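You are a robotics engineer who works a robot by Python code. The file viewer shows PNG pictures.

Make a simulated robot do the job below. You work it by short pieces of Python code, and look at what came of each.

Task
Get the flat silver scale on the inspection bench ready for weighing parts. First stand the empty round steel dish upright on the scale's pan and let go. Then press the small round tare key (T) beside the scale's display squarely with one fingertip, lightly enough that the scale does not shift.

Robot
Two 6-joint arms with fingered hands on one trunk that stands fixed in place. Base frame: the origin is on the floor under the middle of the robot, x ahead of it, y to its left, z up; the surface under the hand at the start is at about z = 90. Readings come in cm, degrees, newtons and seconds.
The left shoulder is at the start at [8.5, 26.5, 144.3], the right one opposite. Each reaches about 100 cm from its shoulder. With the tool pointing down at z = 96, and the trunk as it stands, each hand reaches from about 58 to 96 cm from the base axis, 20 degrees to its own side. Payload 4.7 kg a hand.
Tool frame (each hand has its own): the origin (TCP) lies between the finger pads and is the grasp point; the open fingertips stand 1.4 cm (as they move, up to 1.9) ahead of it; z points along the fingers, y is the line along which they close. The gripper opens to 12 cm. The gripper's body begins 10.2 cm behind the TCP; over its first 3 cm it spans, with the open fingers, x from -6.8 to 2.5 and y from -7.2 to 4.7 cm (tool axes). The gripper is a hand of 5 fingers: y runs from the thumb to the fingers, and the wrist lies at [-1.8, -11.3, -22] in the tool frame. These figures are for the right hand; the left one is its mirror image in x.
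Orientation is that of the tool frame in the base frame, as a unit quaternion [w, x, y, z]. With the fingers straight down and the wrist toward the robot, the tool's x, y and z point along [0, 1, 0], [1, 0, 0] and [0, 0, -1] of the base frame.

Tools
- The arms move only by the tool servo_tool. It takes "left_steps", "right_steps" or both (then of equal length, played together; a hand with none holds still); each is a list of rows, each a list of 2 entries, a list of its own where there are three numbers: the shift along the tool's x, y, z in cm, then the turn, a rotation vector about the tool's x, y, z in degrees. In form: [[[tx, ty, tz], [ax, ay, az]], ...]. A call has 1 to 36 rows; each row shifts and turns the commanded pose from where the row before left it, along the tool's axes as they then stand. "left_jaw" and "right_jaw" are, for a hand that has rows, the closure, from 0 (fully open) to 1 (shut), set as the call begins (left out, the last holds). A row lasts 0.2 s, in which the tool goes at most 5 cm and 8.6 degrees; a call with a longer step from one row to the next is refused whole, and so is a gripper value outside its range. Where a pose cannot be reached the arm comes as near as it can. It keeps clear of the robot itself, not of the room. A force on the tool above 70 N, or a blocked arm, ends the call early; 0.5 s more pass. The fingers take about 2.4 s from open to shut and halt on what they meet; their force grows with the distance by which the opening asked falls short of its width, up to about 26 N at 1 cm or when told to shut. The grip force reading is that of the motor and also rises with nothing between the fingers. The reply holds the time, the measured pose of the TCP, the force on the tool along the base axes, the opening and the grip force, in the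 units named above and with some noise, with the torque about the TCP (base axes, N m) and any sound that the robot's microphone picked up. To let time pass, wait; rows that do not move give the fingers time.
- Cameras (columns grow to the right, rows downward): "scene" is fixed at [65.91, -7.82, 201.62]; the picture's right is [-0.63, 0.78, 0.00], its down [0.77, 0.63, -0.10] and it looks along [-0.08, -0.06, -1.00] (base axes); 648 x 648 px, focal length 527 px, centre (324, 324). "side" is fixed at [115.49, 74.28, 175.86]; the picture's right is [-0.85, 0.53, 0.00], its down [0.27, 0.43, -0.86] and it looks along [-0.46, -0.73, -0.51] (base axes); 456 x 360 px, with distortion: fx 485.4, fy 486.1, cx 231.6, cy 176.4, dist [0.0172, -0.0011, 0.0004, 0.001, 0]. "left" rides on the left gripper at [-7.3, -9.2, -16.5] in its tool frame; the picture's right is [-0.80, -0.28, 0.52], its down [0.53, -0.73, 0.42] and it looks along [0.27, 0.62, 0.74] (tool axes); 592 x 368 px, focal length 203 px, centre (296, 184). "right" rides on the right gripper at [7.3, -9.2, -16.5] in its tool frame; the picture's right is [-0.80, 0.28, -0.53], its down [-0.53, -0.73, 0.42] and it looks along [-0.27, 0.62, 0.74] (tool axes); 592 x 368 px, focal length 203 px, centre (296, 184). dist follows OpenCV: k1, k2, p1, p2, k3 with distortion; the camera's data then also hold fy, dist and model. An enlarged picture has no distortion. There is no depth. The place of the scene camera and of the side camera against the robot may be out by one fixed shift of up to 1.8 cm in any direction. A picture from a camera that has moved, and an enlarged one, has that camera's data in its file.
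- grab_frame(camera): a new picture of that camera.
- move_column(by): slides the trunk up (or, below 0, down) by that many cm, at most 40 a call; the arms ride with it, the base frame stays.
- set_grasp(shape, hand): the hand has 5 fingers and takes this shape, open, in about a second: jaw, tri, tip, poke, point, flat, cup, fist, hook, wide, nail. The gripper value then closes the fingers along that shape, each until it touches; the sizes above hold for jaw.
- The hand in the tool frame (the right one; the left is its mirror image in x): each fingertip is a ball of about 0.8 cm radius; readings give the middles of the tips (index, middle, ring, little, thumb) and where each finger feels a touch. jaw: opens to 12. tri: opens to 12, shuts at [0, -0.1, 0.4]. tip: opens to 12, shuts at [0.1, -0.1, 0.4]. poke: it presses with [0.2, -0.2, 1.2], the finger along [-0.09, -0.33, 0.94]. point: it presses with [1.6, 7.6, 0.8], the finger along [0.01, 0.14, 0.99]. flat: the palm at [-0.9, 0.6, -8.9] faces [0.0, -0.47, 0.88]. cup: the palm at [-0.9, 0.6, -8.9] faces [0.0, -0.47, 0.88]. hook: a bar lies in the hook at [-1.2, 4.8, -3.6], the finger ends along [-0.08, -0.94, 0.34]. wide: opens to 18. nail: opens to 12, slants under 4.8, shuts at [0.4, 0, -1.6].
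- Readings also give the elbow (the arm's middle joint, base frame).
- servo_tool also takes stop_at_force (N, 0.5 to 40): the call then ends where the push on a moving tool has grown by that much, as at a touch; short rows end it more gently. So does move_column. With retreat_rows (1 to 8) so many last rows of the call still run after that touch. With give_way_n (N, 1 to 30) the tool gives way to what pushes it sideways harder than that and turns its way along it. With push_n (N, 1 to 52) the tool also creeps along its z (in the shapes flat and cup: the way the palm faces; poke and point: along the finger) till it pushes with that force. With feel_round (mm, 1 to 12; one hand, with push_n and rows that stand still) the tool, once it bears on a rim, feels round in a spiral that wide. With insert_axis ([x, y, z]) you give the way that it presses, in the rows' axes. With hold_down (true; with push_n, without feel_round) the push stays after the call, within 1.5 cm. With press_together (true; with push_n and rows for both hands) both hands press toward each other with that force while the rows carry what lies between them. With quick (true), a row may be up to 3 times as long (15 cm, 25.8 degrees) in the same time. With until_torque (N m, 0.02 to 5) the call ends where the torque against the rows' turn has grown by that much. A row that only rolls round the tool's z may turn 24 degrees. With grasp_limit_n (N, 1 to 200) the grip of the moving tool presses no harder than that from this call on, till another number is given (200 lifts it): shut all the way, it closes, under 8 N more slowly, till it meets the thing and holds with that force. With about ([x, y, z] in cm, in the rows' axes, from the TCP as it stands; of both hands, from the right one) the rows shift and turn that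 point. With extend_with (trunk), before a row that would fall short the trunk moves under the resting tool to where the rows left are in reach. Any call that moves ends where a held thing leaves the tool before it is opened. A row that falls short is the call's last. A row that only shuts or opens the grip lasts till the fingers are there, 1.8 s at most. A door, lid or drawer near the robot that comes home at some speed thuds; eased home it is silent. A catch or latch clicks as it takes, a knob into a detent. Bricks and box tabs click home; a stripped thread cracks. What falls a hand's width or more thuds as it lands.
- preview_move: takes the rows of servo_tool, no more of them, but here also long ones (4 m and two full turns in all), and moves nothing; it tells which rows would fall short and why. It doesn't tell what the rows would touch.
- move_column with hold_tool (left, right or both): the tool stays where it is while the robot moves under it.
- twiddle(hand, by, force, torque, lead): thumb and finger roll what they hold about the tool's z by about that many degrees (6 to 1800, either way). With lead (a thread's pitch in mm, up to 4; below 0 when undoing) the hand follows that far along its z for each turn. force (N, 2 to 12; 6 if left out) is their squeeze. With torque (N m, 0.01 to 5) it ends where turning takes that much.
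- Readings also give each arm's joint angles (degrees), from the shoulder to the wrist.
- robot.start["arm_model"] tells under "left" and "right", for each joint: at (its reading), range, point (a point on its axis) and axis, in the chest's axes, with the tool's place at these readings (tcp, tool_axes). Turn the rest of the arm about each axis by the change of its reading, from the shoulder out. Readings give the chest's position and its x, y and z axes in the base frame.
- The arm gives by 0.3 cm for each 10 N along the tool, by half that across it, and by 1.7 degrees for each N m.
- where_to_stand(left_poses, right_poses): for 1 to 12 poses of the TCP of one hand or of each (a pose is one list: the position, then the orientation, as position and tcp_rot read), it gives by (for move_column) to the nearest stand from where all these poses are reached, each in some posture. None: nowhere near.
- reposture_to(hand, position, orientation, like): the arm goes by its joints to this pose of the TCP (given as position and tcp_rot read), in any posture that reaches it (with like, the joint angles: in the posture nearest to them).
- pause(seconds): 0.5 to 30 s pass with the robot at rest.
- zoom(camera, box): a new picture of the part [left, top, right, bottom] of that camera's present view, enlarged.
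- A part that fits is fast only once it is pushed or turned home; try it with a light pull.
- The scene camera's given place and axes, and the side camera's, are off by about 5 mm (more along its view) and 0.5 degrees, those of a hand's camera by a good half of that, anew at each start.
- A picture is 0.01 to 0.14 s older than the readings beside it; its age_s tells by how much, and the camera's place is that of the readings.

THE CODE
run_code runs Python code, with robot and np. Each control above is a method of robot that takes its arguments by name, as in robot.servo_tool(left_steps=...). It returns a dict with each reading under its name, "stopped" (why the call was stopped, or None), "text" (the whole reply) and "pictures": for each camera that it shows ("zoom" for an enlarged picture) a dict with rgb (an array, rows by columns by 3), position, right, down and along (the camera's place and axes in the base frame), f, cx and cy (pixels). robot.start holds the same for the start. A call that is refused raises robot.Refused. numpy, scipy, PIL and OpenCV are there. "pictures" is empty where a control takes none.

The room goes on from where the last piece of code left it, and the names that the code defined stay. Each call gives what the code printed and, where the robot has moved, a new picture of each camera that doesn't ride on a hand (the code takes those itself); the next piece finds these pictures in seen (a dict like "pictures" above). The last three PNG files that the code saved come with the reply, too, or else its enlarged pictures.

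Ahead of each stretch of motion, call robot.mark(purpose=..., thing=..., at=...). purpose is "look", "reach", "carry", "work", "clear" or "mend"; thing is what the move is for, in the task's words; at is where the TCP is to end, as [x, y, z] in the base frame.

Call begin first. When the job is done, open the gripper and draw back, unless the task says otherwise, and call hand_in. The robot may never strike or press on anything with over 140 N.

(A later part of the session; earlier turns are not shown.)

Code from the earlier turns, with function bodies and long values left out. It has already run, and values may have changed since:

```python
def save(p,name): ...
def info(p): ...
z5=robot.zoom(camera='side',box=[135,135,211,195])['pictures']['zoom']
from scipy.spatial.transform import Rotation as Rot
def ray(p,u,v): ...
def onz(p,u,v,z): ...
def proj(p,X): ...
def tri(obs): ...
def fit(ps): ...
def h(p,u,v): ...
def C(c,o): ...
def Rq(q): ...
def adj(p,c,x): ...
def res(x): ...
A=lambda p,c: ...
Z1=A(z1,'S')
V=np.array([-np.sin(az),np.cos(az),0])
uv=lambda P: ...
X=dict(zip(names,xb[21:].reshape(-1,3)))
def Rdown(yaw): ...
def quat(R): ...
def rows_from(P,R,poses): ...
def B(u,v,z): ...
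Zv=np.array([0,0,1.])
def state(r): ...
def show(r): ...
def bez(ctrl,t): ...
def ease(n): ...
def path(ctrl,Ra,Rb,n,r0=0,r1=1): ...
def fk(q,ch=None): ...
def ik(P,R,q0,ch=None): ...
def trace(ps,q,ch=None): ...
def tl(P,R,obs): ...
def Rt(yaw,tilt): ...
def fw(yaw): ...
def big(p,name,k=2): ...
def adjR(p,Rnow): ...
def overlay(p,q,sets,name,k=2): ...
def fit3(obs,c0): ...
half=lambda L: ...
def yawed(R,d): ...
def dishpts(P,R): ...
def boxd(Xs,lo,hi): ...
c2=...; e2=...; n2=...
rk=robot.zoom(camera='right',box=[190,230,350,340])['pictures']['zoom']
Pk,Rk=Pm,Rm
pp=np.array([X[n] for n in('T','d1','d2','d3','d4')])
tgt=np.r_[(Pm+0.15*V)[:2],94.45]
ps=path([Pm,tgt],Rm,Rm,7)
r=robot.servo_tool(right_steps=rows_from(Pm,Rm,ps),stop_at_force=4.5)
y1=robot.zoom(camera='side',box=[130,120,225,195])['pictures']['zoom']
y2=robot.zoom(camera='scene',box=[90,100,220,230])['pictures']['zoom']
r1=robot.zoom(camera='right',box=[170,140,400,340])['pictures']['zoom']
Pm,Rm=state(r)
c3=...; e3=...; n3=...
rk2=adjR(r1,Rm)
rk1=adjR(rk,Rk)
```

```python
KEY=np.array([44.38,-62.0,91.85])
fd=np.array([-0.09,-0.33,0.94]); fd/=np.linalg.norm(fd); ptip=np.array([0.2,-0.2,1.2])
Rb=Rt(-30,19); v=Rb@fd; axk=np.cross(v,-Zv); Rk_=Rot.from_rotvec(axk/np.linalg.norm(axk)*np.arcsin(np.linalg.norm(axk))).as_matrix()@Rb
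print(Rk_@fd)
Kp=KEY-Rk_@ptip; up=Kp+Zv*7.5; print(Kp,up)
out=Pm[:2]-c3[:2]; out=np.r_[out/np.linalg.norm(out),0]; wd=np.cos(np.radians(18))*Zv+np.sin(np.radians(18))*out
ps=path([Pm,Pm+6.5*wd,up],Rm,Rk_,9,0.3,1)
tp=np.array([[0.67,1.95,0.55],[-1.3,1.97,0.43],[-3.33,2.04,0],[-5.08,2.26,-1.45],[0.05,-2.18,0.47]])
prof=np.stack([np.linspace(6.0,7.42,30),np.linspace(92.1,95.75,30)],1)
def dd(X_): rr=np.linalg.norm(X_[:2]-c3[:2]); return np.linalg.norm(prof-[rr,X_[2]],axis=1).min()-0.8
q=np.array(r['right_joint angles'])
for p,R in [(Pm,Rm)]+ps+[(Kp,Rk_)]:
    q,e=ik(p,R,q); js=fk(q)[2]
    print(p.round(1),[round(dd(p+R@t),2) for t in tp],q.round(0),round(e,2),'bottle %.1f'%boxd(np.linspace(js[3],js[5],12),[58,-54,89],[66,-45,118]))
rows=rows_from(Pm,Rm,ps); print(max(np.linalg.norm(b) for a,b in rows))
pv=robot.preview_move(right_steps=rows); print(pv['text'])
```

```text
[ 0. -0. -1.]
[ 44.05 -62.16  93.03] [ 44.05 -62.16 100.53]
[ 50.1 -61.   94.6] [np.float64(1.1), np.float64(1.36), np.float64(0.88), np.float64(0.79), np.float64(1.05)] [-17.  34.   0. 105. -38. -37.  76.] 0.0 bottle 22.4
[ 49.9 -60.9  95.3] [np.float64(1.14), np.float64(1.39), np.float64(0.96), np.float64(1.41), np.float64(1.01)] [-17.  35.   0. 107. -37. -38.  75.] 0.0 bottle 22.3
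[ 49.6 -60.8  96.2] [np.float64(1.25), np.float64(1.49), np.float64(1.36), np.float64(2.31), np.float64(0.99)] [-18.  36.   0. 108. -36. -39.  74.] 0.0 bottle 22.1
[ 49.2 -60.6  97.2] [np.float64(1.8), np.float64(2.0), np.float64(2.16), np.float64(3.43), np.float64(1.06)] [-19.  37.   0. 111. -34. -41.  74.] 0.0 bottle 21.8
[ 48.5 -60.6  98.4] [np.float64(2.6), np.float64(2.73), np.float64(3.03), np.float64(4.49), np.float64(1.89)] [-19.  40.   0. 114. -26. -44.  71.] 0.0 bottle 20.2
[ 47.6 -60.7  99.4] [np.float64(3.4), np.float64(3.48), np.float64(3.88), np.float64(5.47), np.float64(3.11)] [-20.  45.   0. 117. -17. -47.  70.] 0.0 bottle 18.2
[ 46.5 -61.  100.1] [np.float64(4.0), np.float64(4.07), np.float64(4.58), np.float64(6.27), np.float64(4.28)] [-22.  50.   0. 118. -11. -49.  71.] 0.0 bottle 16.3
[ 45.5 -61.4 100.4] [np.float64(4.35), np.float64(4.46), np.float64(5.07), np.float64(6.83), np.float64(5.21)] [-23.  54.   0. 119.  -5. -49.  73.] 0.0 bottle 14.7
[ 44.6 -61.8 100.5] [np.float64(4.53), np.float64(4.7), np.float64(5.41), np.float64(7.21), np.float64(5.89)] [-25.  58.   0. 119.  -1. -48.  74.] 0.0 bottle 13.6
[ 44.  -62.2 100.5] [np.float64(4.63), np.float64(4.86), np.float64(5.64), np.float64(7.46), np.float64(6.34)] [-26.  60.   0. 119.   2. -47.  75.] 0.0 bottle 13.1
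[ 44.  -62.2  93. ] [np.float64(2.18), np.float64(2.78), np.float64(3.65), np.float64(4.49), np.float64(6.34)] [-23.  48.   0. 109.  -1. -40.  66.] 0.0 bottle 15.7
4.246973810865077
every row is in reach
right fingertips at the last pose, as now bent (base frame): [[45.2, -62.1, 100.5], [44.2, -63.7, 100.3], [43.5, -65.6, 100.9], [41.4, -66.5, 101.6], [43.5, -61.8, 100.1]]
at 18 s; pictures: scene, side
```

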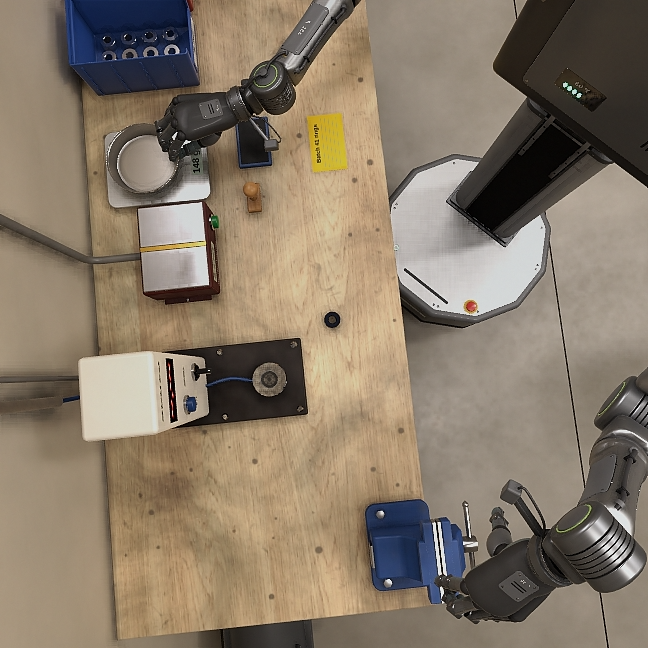

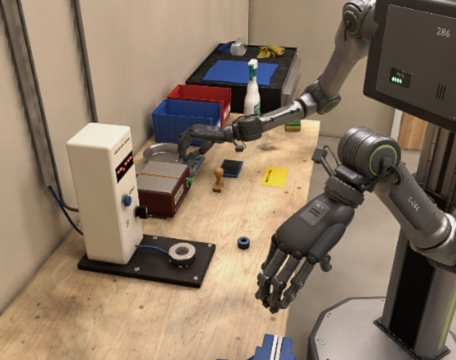

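```python
Rk_=yawed(Rk_,-5); Kp=KEY-Rk_@ptip; up=Kp+Zv*7.5
ps=path([Pm,Pm+6.5*wd,up],Rm,Rk_,9,0.3,1); rows=rows_from(Pm,Rm,ps)
pv=robot.preview_move(right_steps=rows); print(pv['text'].split('\n')[0])
robot.mark(purpose='clear',thing='empty round steel dish',at=up.tolist())
r=robot.servo_tool(right_steps=[[[0,0,0],[0,0,0]]],right_jaw=0.875); show(r)
if r['right_finger_gap']>1.7 and 'every row is in reach' in pv['text']:
    r=robot.servo_tool(right_steps=rows); show(r)
    robot.mark(purpose='reach',thing='tare key (T)',at=Kp.tolist())
    r=robot.set_grasp(shape='poke',hand='right'); show(r); print('aim',up,quat(Rk_))
y1=robot.zoom(camera='side',box=[135,105,245,192])['pictures']['zoom']; big(y1,'y1.png')
y2=robot.zoom(camera='scene',box=[90,70,250,230])['pictures']['zoom']; save(y2,'y2.png')
r1=robot.zoom(camera='right',box=[170,140,400,340])['pictures']['zoom']; big(r1,'r1.png')
```

```text
every row is in reach
clock: 20.0
right_position: [50.23, -61.08, 94.69]
right_tcp_rot: [0.297, 0.824, 0.46, 0.15]
right_ft_force: [-1.0, -0.4, 0.4]
right_mean force: [-0.74, 0.34, -0.25]
right_torque: [-0.02, 0.03, -0.04]
right_finger_gap: 2.34
right_grip_force: 0.0
right_shape: wide
right_fingertips: [[0.71, 1.97, 0.48], [-1.38, 1.98, 0.55], [-3.22, 2.19, -0.06], [-5.1, 2.17, -1.55], [-0.02, -2.0, 0.29]]
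right_joint angles: [-17.2, 34.5, 0.0, 105.9, -37.5, -37.5, 75.5]
right_elbow: [-2.61, -50.61, 109.3]
right joints allow a turn about the tool's z of: [130.0, -40.0]
trunk travel left (down, up): [-91.4, 2.6]
chest position: [0.4, -0.13, 143.67]
chest axes: [[1.0, 0.0001, -0.003], [-0.0001, 1.0, 0.001], [0.003, -0.001, 1.0]]
clock: 22.4
right_position: [44.07, -62.24, 100.69]
right_tcp_rot: [0.129, 0.877, 0.448, 0.118]
right_ft_force: [-0.5, -0.5, 0.0]
right_torque: [0.01, -0.02, -0.02]
right_finger_gap: 2.32
right_grip_force: 0.1
right_shape: wide
right_fingertips: [[0.71, 1.97, 0.48], [-1.38, 1.98, 0.55], [-3.29, 2.03, -0.04], [-5.1, 2.17, -1.55], [-0.02, -2.0, 0.29]]
right_joint angles: [-24.4, 57.9, 0.0, 120.8, 0.1, -54.1, 77.2]
right_elbow: [-4.13, -62.35, 122.61]
right joints allow a turn about the tool's z of: [70.0, -40.0]
trunk travel left (down, up): [-91.4, 2.6]
chest position: [0.56, -0.33, 143.67]
chest axes: [[1.0, 0.0, -0.0029], [0.0, 1.0, 0.0014], [0.0029, -0.0014, 1.0]]
clock: 23.9
right_position: [44.04, -62.24, 100.71]
right_tcp_rot: [0.129, 0.878, 0.447, 0.116]
right_ft_force: [0.0, 0.1, 0.4]
right_torque: [-0.01, 0.01, 0.01]
right_finger_gap: 0.0
right_grip_force: 0.0
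right_shape: poke
right_fingertips: [[0.15, 0.94, 0.64], [-1.02, -0.4, -5.36], [-3.02, -0.76, -6.32], [-4.5, -0.91, -6.8], [4.5, 4.49, -3.64]]
right_joint angles: [-24.4, 57.9, 0.0, 120.9, 0.2, -54.2, 77.2]
right_elbow: [-4.13, -62.35, 122.61]
trunk travel left (down, up): [-91.4, 2.6]
chest position: [0.56, -0.33, 143.67]
chest axes: [[1.0, 0.0, -0.0029], [0.0, 1.0, 0.0014], [0.0029, -0.0014, 1.0]]
aim [ 44.03 -62.13 100.53] [0.12836213158041082, 0.8769479518580301, 0.44813095535825026, 0.11689354027422419]
at 24 s; pictures: scene, side, y1.png, y2.png, r1.png
```

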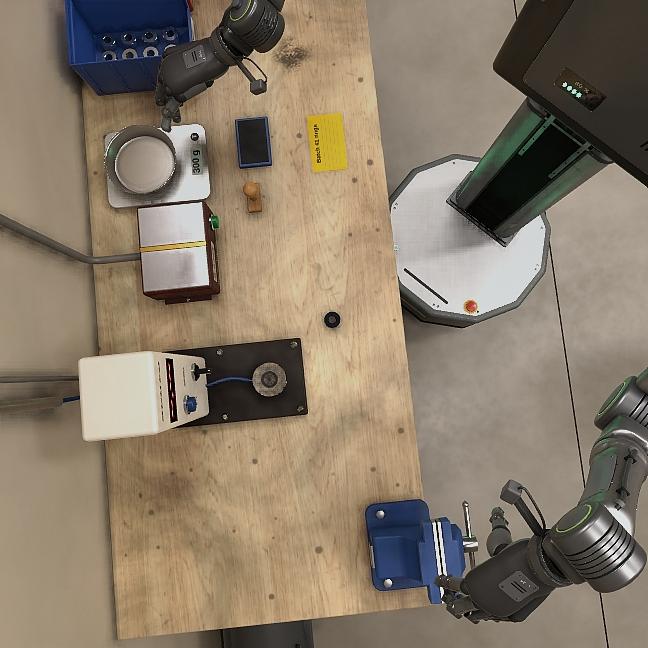

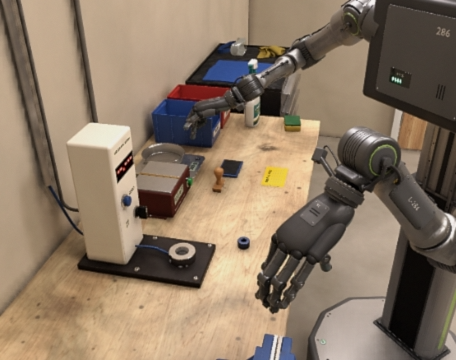

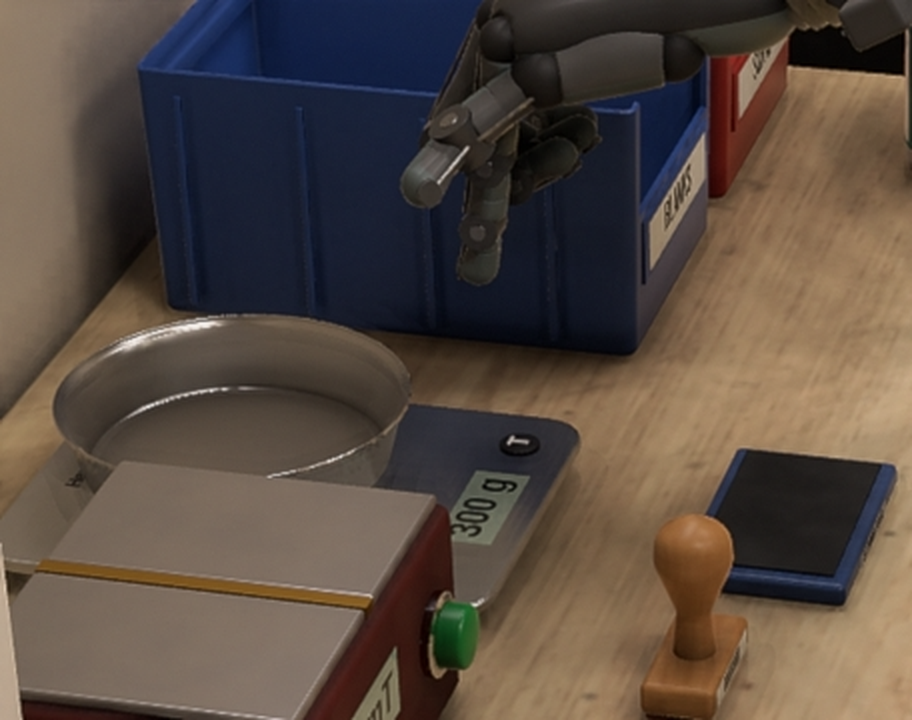

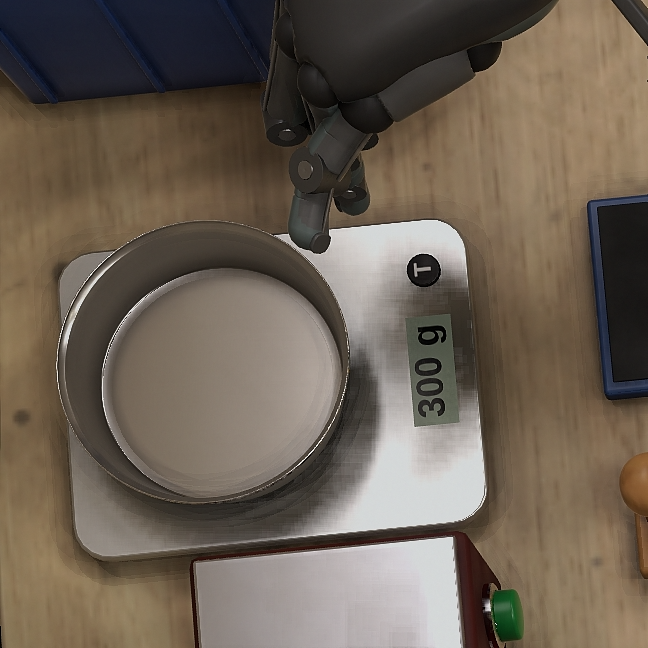

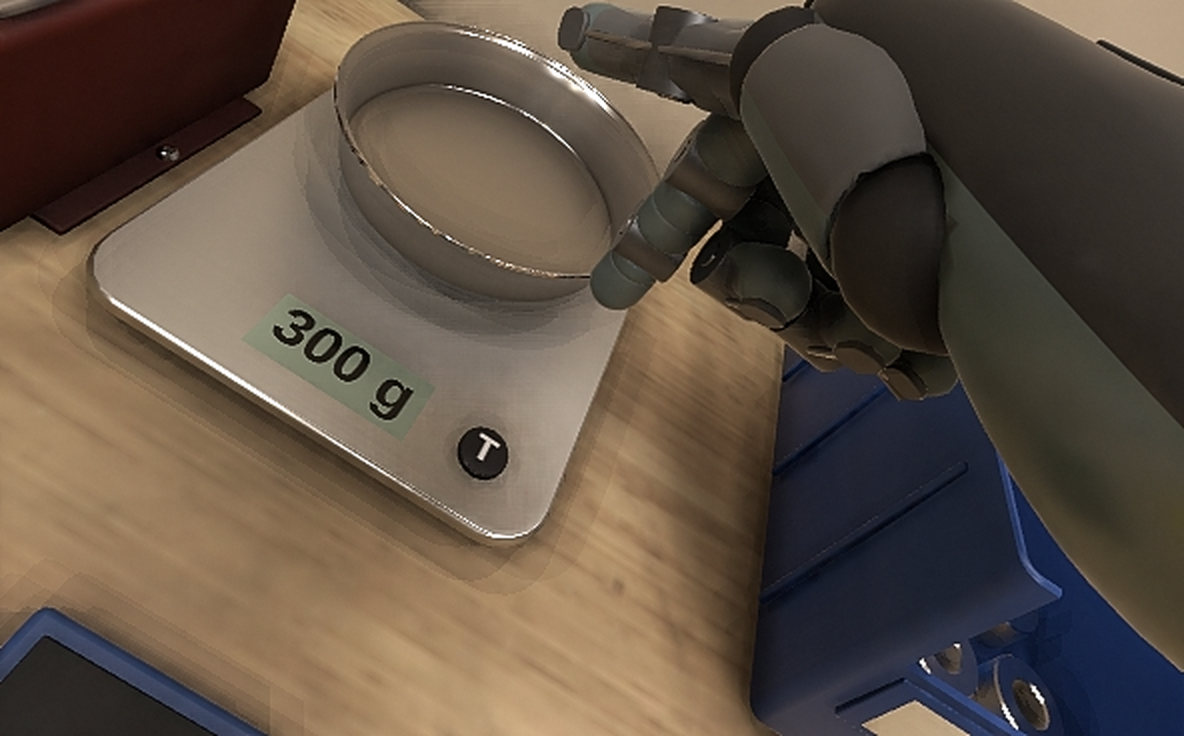

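```python
r=robot.pause(seconds=0.5); show(r)
y1=robot.zoom(camera='side',box=[165,75,265,154])['pictures']['zoom']; big(y1,'y1.png')
r1=robot.zoom(camera='right',box=[230,100,430,280])['pictures']['zoom']; big(r1,'r1.png')
Pm,Rm=state(r); tips=Pm+np.array(r['right_fingertips'])@Rm.T; print(tips,[uv(t) for t in tips])
```

```text
clock: 24.5
right_position: [44.07, -62.25, 100.69]
right_tcp_rot: [0.128, 0.877, 0.447, 0.117]
right_ft_force: [0.0, 0.2, 0.0]
right_mean force: [0.16, 0.09, -0.19]
right_torque: [0.0, 0.03, -0.03]
right_finger_gap: 0.0
right_grip_force: 0.1
right_shape: poke
right_fingertips: [[0.45, -0.58, 0.06], [-1.0, -0.4, -5.61], [-2.99, -0.8, -6.58], [-4.4, -1.01, -7.43], [1.95, 1.35, -4.56]]
right_joint angles: [-24.4, 57.9, 0.0, 120.8, 0.2, -54.1, 77.1]
right_elbow: [-4.13, -62.35, 122.61]
trunk travel left (down, up): [-91.4, 2.6]
chest position: [0.57, -0.33, 143.67]
chest axes: [[1.0, 0.0, -0.003], [0.0, 1.0, 0.0014], [0.003, -0.0014, 1.0]]
[[ 43.91 -61.56 100.48]
 [ 41.4  -62.16 105.74]
 [ 39.65 -63.44 106.34]
 [ 38.41 -64.37 106.94]
 [ 44.75 -60.88 105.6 ]] [array([ 74.49, -13.  , 100.48]), array([ 73.13, -15.19, 105.74]), array([ 72.78, -17.33, 106.34]), array([ 72.55, -18.86, 106.94]), array([ 74.61, -11.93, 105.6 ])]
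at 24 s; pictures: scene, side, y1.png, r1.png
```

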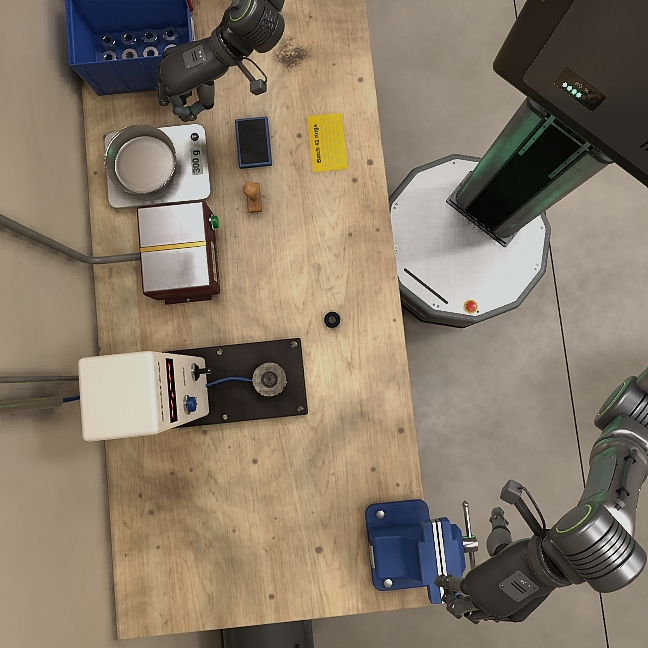

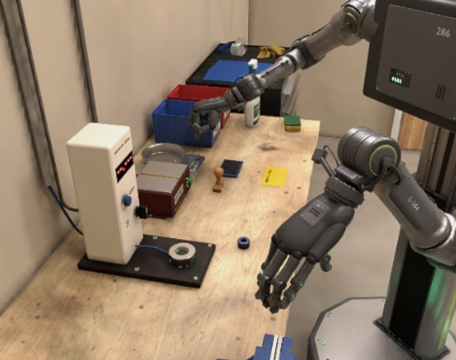

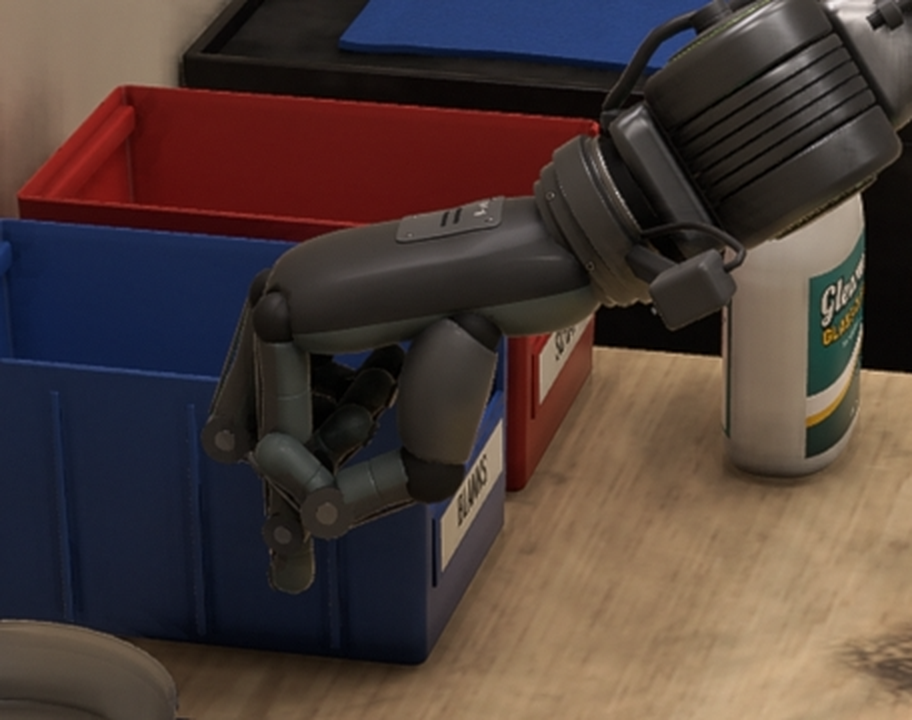

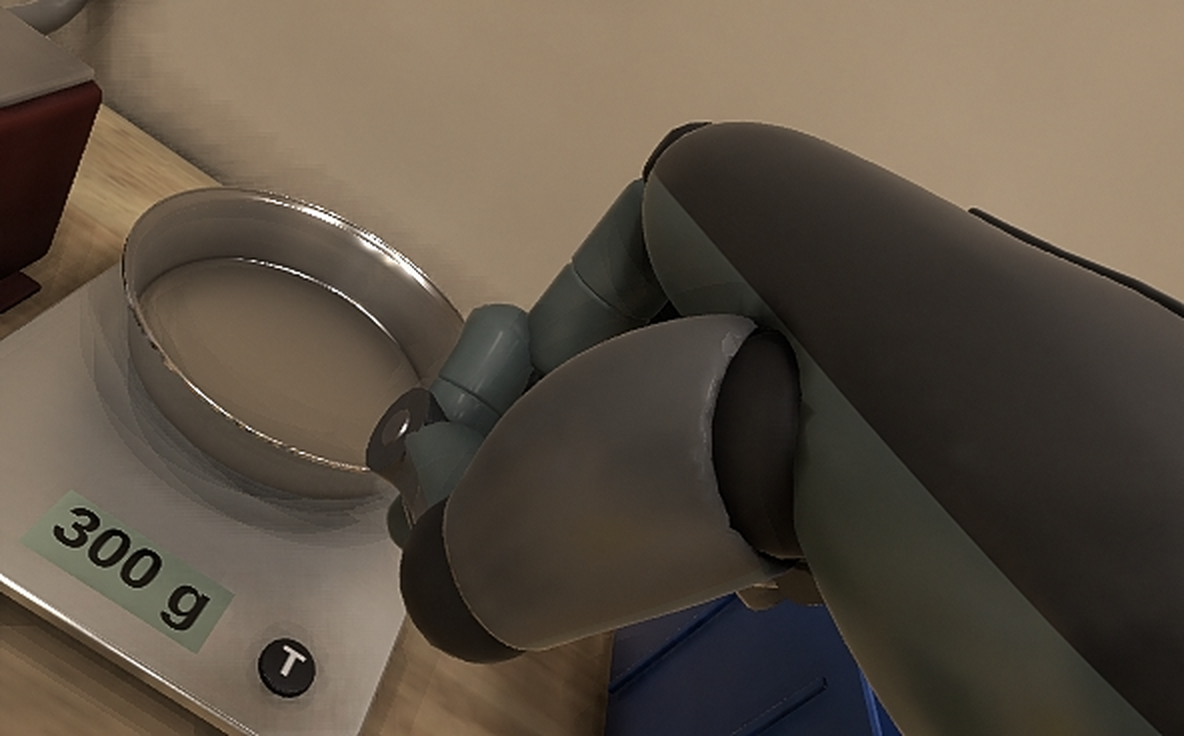

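```python
r=robot.pause(seconds=0.5); show(r)
Pm,Rm=state(r); it=np.array(r['right_fingertips'][0])
hovk=KEY+Zv*(0.8+1.5)-Rk_@it; print(hovk)
robot.mark(purpose='reach',thing='tare key (T)',at=hovk.tolist())
ps=path([Pm,np.r_[hovk[:2],Pm[2]-2],hovk],Rm,Rk_,6)
r=robot.servo_tool(right_steps=rows_from(Pm,Rm,ps)); show(r)
Pm,Rm=state(r); tips=Pm+np.array(r['right_fingertips'])@Rm.T; print(tips,tips[0]-KEY)
y1=robot.zoom(camera='side',box=[160,115,236,175])['pictures']['zoom']
y2=robot.zoom(camera='scene',box=[140,75,248,183])['pictures']['zoom']
r1=robot.zoom(camera='right',box=[230,160,350,260])['pictures']['zoom']
mk=[(tips[:1],(255,0,0)),(KEY[None],(0,255,0))]
overlay(y1,A(y1,'D'),mk,'o1.png'); overlay(y2,A(y2,'S'),mk,'o2.png',1); overlay(r1,adjR(r1,Rm),mk,'o3.png')
```

```text
clock: 25.0
right_position: [44.06, -62.25, 100.69]
right_tcp_rot: [0.128, 0.877, 0.447, 0.117]
right_ft_force: [0.1, -0.2, -0.5]
right_mean force: [-0.08, 0.19, 0.18]
right_torque: [0.0, 0.0, 0.0]
right_finger_gap: 0.0
right_grip_force: 0.0
right_shape: poke
right_fingertips: [[0.39, -0.9, -0.04], [-1.0, -0.4, -5.61], [-2.99, -0.8, -6.58], [-4.4, -1.01, -7.43], [1.92, 1.03, -4.66]]
right_joint angles: [-24.4, 57.9, 0.0, 120.8, 0.2, -54.1, 77.2]
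right_elbow: [-4.13, -62.35, 122.61]
trunk travel left (down, up): [-91.4, 2.6]
chest position: [0.57, -0.33, 143.67]
chest axes: [[1.0, 0.0, -0.003], [0.0, 1.0, 0.0014], [0.003, -0.0014, 1.0]]
[ 44.85 -62.83  94.37]
clock: 27.4
right_position: [44.77, -62.8, 94.29]
right_tcp_rot: [0.128, 0.877, 0.447, 0.118]
right_ft_force: [-1.3, -0.3, -0.9]
right_torque: [-0.02, -0.02, 0.01]
right_finger_gap: 0.0
right_grip_force: 0.2
right_shape: poke
right_fingertips: [[0.38, -1.01, 0.02], [-1.0, -0.4, -5.61], [-2.99, -0.8, -6.58], [-4.4, -1.01, -7.43], [1.92, 1.03, -4.66]]
right_joint angles: [-21.7, 48.5, 0.0, 111.7, -3.1, -47.0, 70.2]
right_elbow: [-4.49, -58.05, 117.19]
right joints allow a turn about the tool's z of: [100.0, -30.0]
trunk travel left (down, up): [-91.4, 2.6]
chest position: [0.57, -0.31, 143.67]
chest axes: [[1.0, 0.0, -0.003], [0.0, 1.0, 0.0013], [0.003, -0.0013, 1.0]]
[[ 44.23 -61.92  93.97]
 [ 42.09 -62.72  99.33]
 [ 40.34 -64.    99.93]
 [ 39.1  -64.93 100.53]
 [ 45.15 -61.26  99.19]] [-0.15  0.08  2.12]
at 27 s; pictures: scene, side, o1.png, o2.png, o3.png
```

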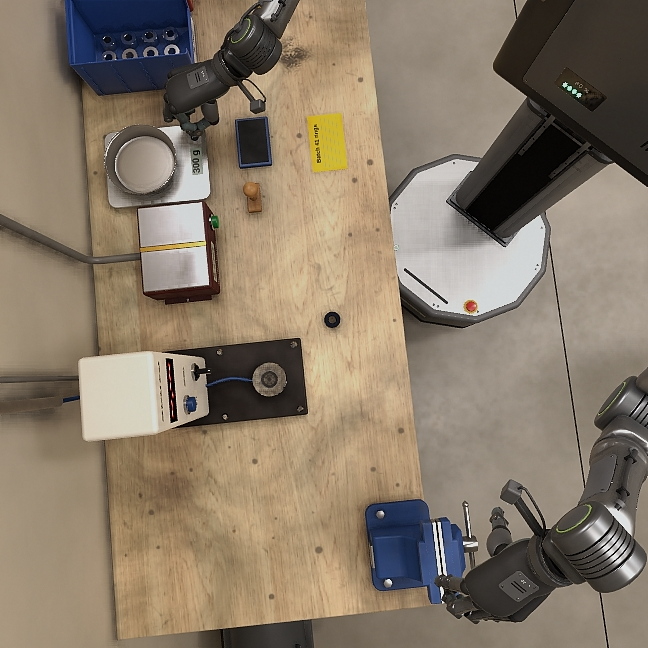

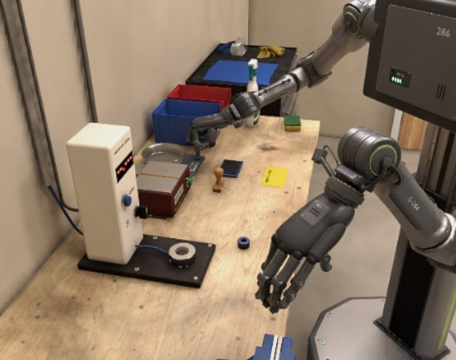

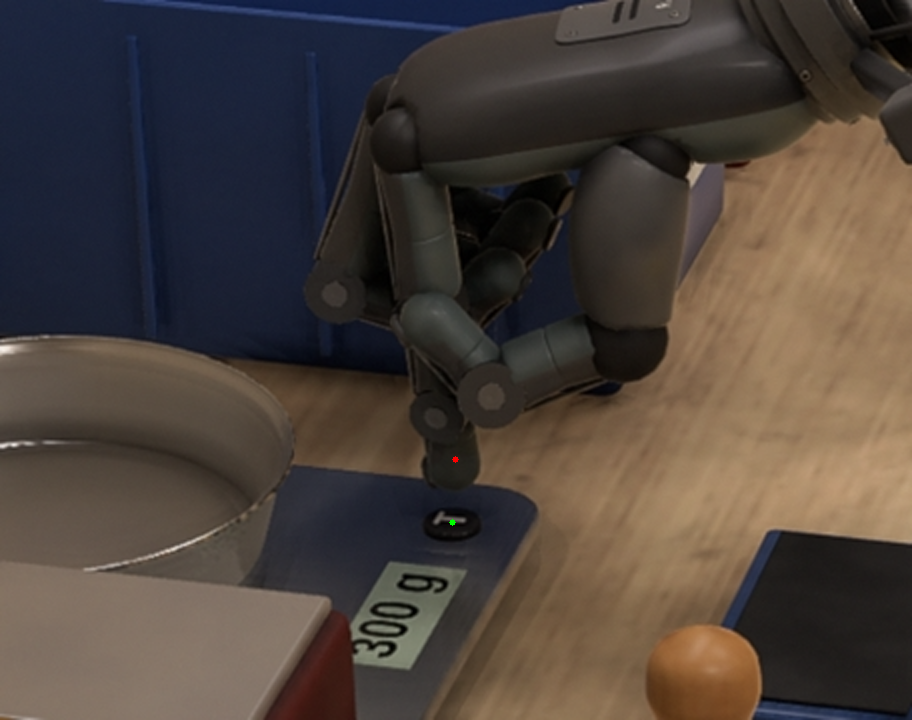

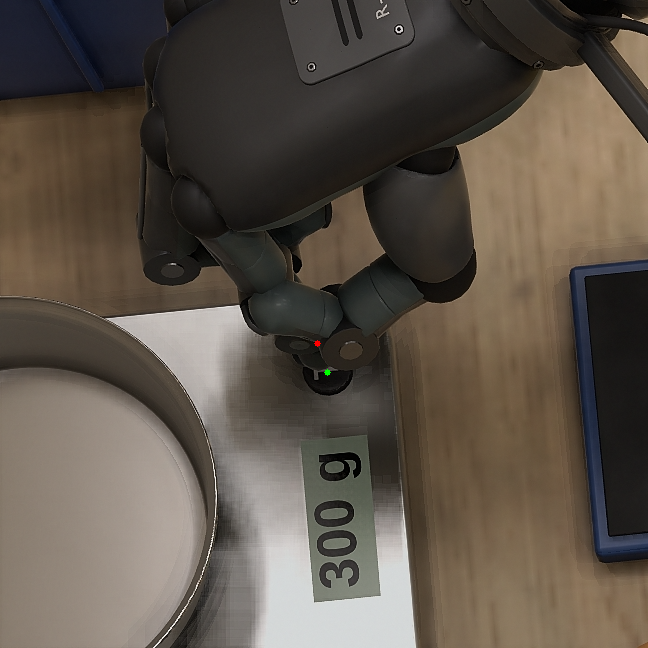

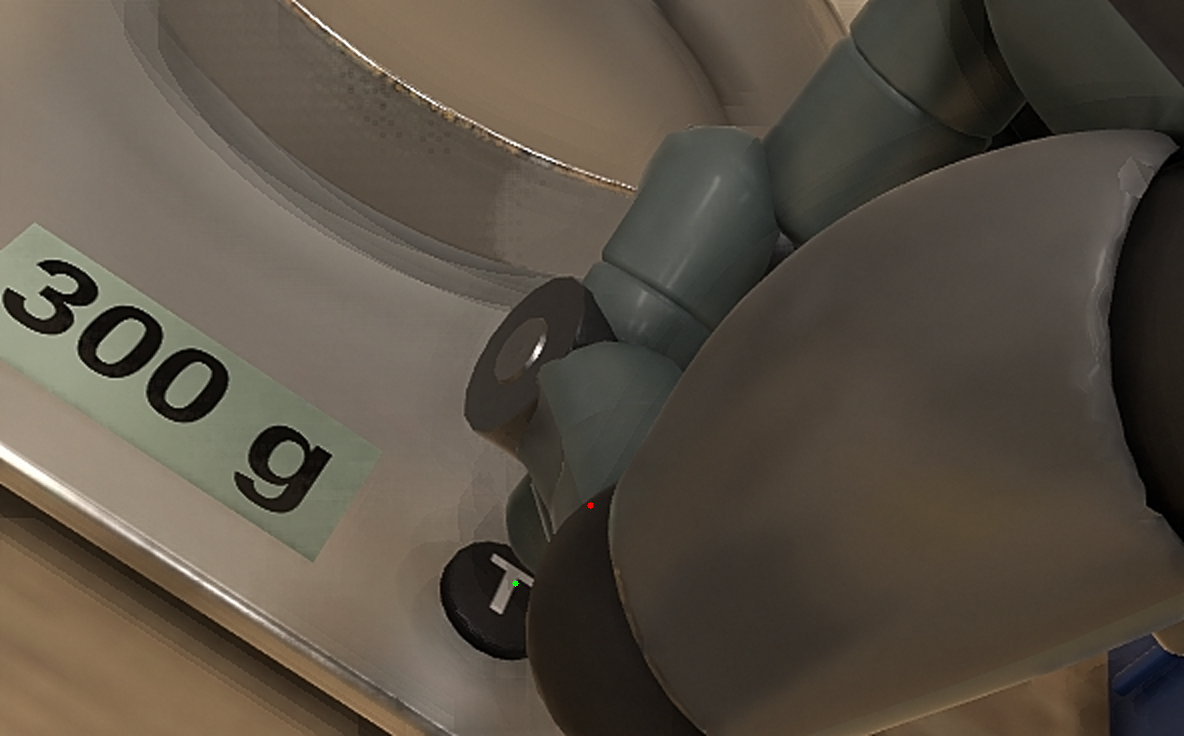

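```python
d=KEY-tips[0]; lat=np.r_[d[:2],0]
steps=[lat*0.5-0.3*Zv,lat*0.5-0.3*Zv,-0.25*Zv,-0.15*Zv]+[-0.08*Zv]*13+[0.5*Zv,1.0*Zv,1.0*Zv]
rows=[[(Rm.T@s_).tolist(),[0,0,0]] for s_ in steps]
robot.mark(purpose='work',thing='tare key (T)',at=(Pm+lat-1.45*Zv).tolist())
r=robot.servo_tool(right_steps=rows,stop_at_force=4.0,retreat_rows=3); show(r); print(r['stopped'])
y1=robot.zoom(camera='side',box=[135,115,236,195])['pictures']['zoom']; big(y1,'y1.png')
y2=robot.zoom(camera='scene',box=[90,100,250,260])['pictures']['zoom']; save(y2,'y2.png')
```

```text
clock: 31.8
right_position: [44.78, -62.72, 95.37]
right_tcp_rot: [0.128, 0.877, 0.447, 0.117]
right_ft_force: [0.3, 0.2, -1.0]
right_torque: [-0.01, 0.01, 0.03]
right_finger_gap: 0.0
right_grip_force: 0.1
right_shape: poke
right_fingertips: [[0.48, -1.25, -0.12], [-1.0, -0.4, -5.61], [-2.99, -0.8, -6.58], [-4.4, -1.01, -7.43], [1.9, 0.98, -4.58]]
right_joint angles: [-22.0, 50.1, 0.0, 113.3, -2.3, -48.4, 71.1]
right_elbow: [-4.2, -59.28, 117.64]
right joints allow a turn about the tool's z of: [90.0, -30.0]
a touch in row 13; it went on from row 18
trunk travel left (down, up): [-91.4, 2.6]
chest position: [0.58, -0.32, 143.67]
chest axes: [[1.0, 0.0, -0.003], [0.0, 1.0, 0.0013], [0.003, -0.0013, 1.0]]
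heard: click
None
at 32 s; pictures: scene, side, y1.png, y2.png
```

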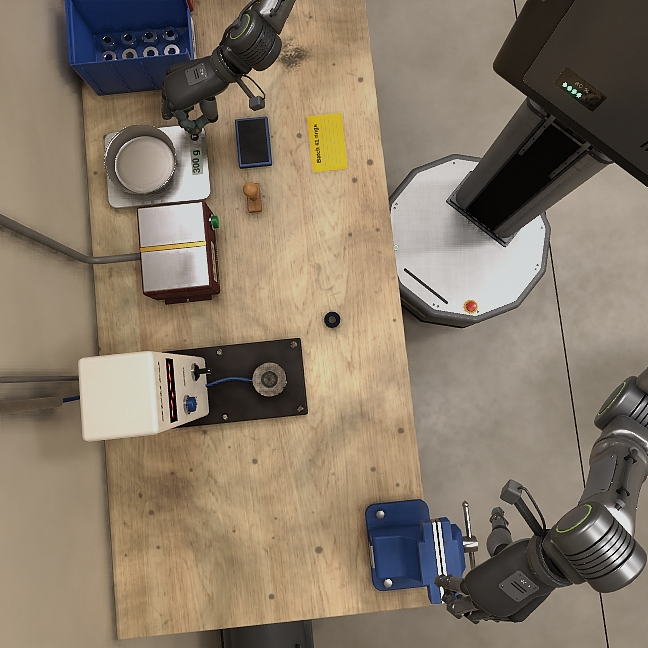

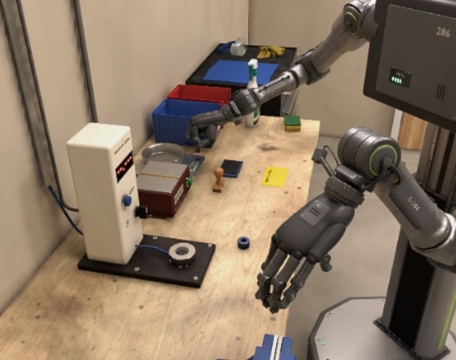

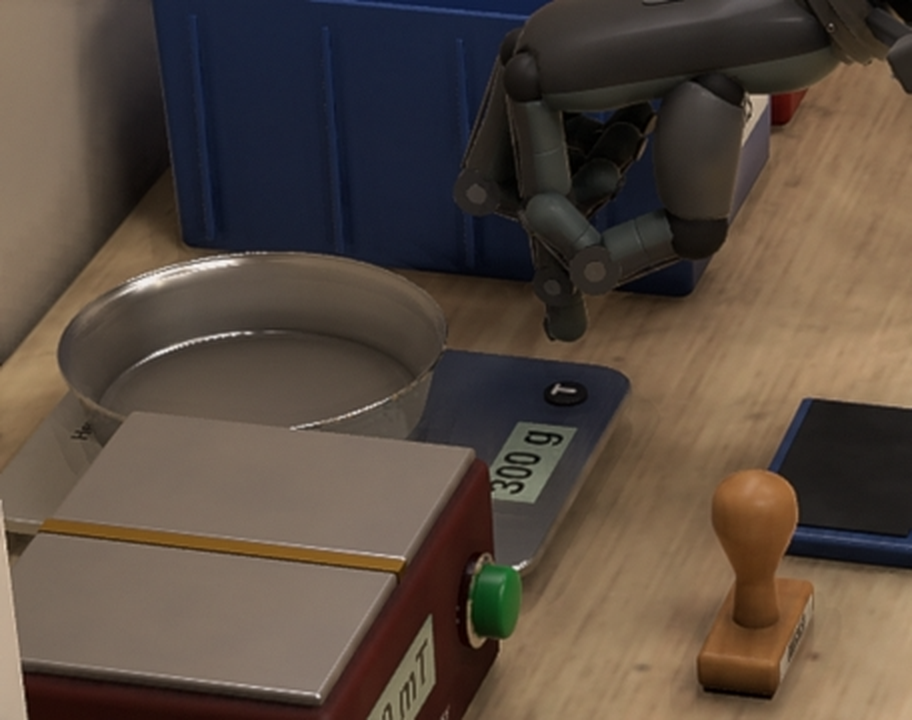

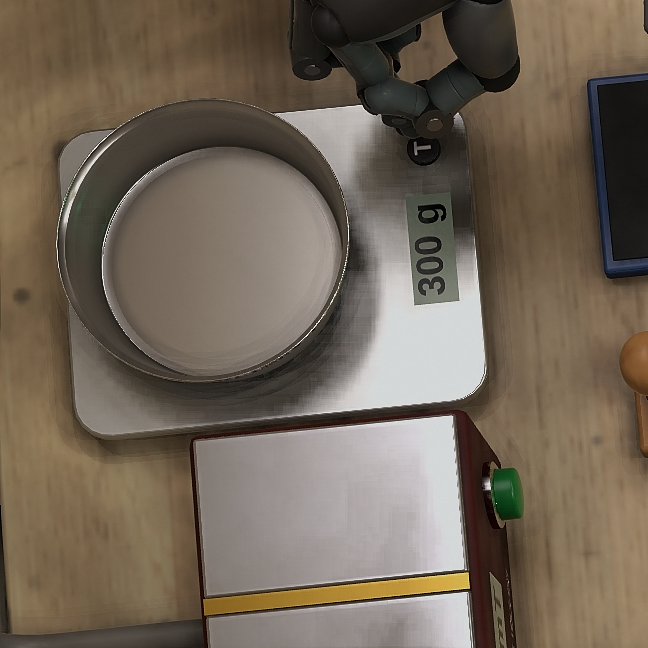

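```python
r=robot.pause(seconds=2.0); show(r)
y2=robot.zoom(camera='scene',box=[90,100,250,260])['pictures']['zoom']; save(y2,'y2.png')
```

```text
clock: 33.8
right_position: [44.8, -62.69, 95.39]
right_tcp_rot: [0.128, 0.877, 0.447, 0.118]
right_ft_force: [-0.5, -0.5, -0.1]
right_mean force: [0.0, 0.08, -0.07]
right_torque: [0.01, -0.03, 0.01]
right_finger_gap: 0.0
right_grip_force: 0.1
right_shape: poke
right_fingertips: [[0.5, -0.97, -0.01], [-1.0, -0.4, -5.61], [-2.99, -0.8, -6.58], [-4.4, -1.01, -7.43], [1.94, 0.93, -4.63]]
right_joint angles: [-22.0, 50.1, 0.0, 113.3, -2.3, -48.4, 71.1]
right_elbow: [-4.2, -59.28, 117.64]
trunk travel left (down, up): [-91.4, 2.6]
chest position: [0.57, -0.32, 143.67]
chest axes: [[1.0, 0.0, -0.003], [0.0, 1.0, 0.0013], [0.003, -0.0013, 1.0]]
at 34 s; pictures: scene, side, y2.png
```

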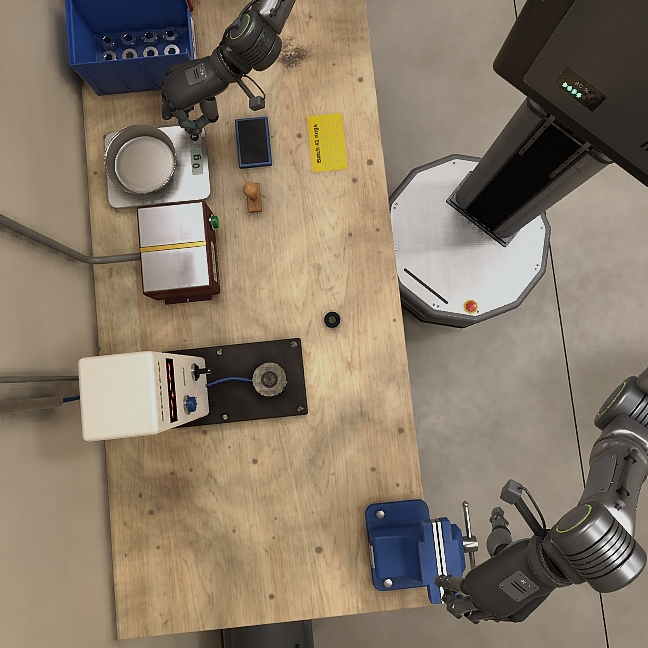

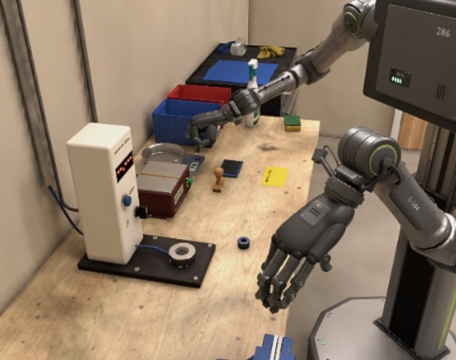

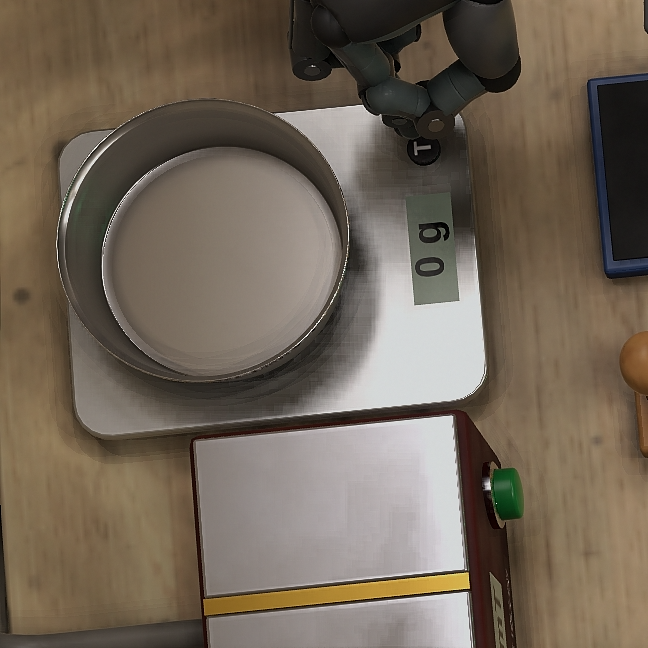

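```python
Pm,Rm=state(r)
end=np.array([43.0,-56.0,112.0])
ps=path([Pm,Pm+np.array([0,1,10]),end],Rm,Rm,8); rows=rows_from(Pm,Rm,ps)
q=np.array(r['right_joint angles'])
for p,R in ps:
    q,e=ik(p,R,q); js=fk(q)[2]; print(p.round(1),q.round(0),round(e,2),'bottle %.1f'%boxd(np.linspace(js[3],js[5],12),[58,-54,89],[66,-45,118]))
pv=robot.preview_move(right_steps=rows); print(pv['text'].split('\n')[0])
if 'every row is in reach' in pv['text']:
    robot.mark(purpose='clear',thing='flat silver scale',at=end.tolist())
    r=robot.servo_tool(right_steps=rows,right_jaw=0.0)
    r=robot.set_grasp(shape='jaw',hand='right')
    r=robot.pause(seconds=1.0); show(r)
y2=robot.zoom(camera='scene',box=[90,100,250,260])['pictures']['zoom']; save(y2,'y2.png')
y1=robot.zoom(camera='side',box=[120,50,330,216])['pictures']['zoom']; big(y1,'y1.png')
```

```text
[ 44.8 -62.5  96.9] [-22.  52.   0. 115.  -1. -50.  72.] 0.0 bottle 14.9
[ 44.7 -62.2  99. ] [-22.  54.   0. 118.   0. -53.  74.] 0.0 bottle 14.3
[ 44.6 -61.5 101.5] [-23.  58.   0. 122.   1. -56.  76.] 0.0 bottle 13.8
[ 44.4 -60.6 104.3] [-24.  62.   0. 126.   3. -60.  79.] 0.0 bottle 13.9
[ 44.  -59.4 106.9] [-24.  66.   0. 130.   4. -64.  83.] 0.0 bottle 14.6
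[ 43.7 -58.1 109.1] [-24.  69.   0. 134.   5. -67.  85.] 0.0 bottle 15.6
[ 43.3 -56.9 110.9] [-24.  71.   0. 138.   6. -71.  87.] 0.0 bottle 16.4
[ 43. -56. 112.] [-23.  73.   0. 140.   7. -73.  88.] 0.0 bottle 16.9
every row is in reach
clock: 38.0
right_position: [43.31, -56.26, 111.9]
right_tcp_rot: [0.129, 0.877, 0.448, 0.118]
right_ft_force: [0.0, -0.5, 0.0]
right_mean force: [0.21, 0.11, 0.23]
right_torque: [-0.02, 0.01, -0.02]
right_finger_gap: 11.19
right_grip_force: 0.0
right_shape: jaw
right_fingertips: [[0.69, 6.79, 0.45], [-1.28, 6.79, 0.41], [-3.27, 6.86, 0.11], [-5.13, 6.73, -2.28], [-0.02, -6.89, 0.15]]
right_joint angles: [-23.2, 73.0, 0.0, 140.1, 7.3, -73.5, 88.7]
right_elbow: [-0.57, -67.4, 131.98]
trunk travel left (down, up): [-91.4, 2.6]
chest position: [0.58, -0.33, 143.67]
chest axes: [[1.0, 0.0, -0.0031], [0.0, 1.0, 0.0014], [0.0031, -0.0014, 1.0]]
at 39 s; pictures: scene, side, y2.png, y1.png
```

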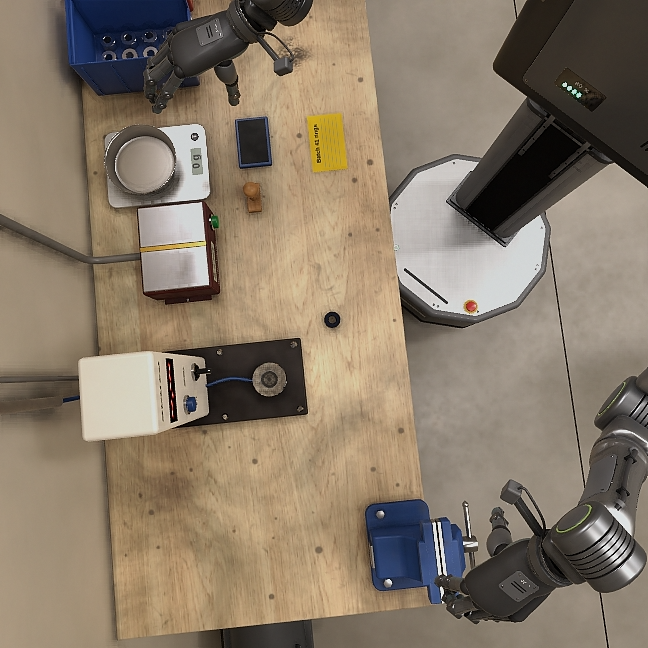

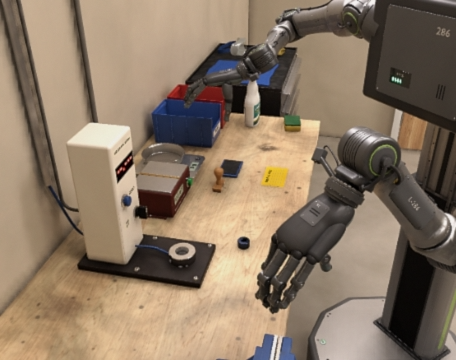

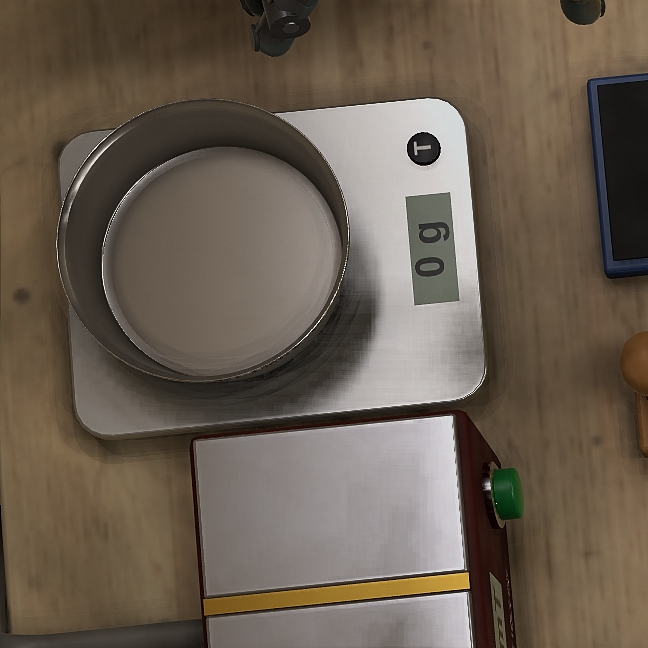

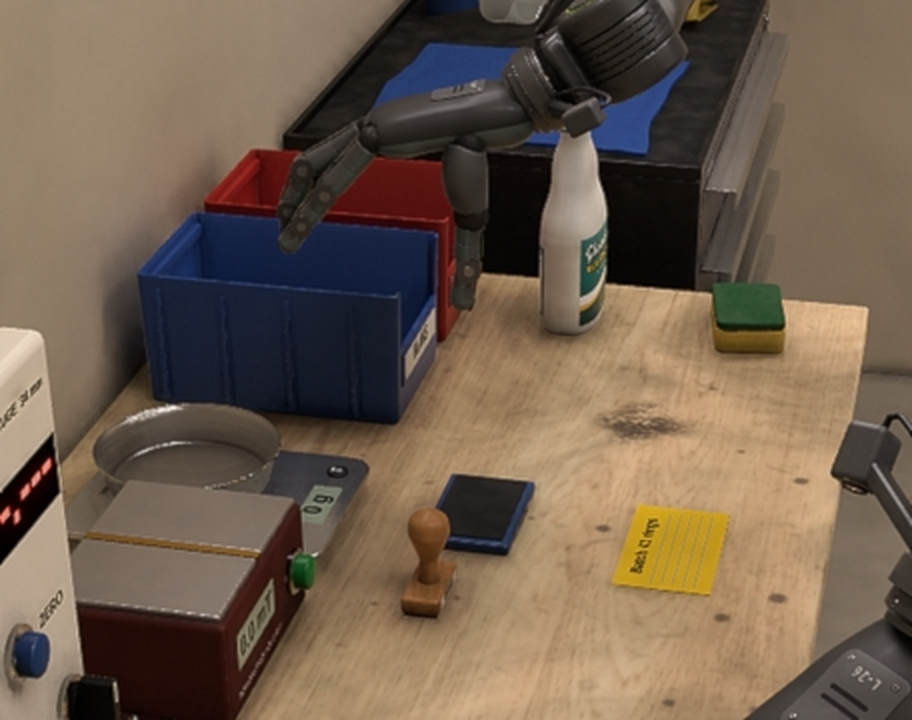

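Request:
hand_in()

```text
Handed in.
```

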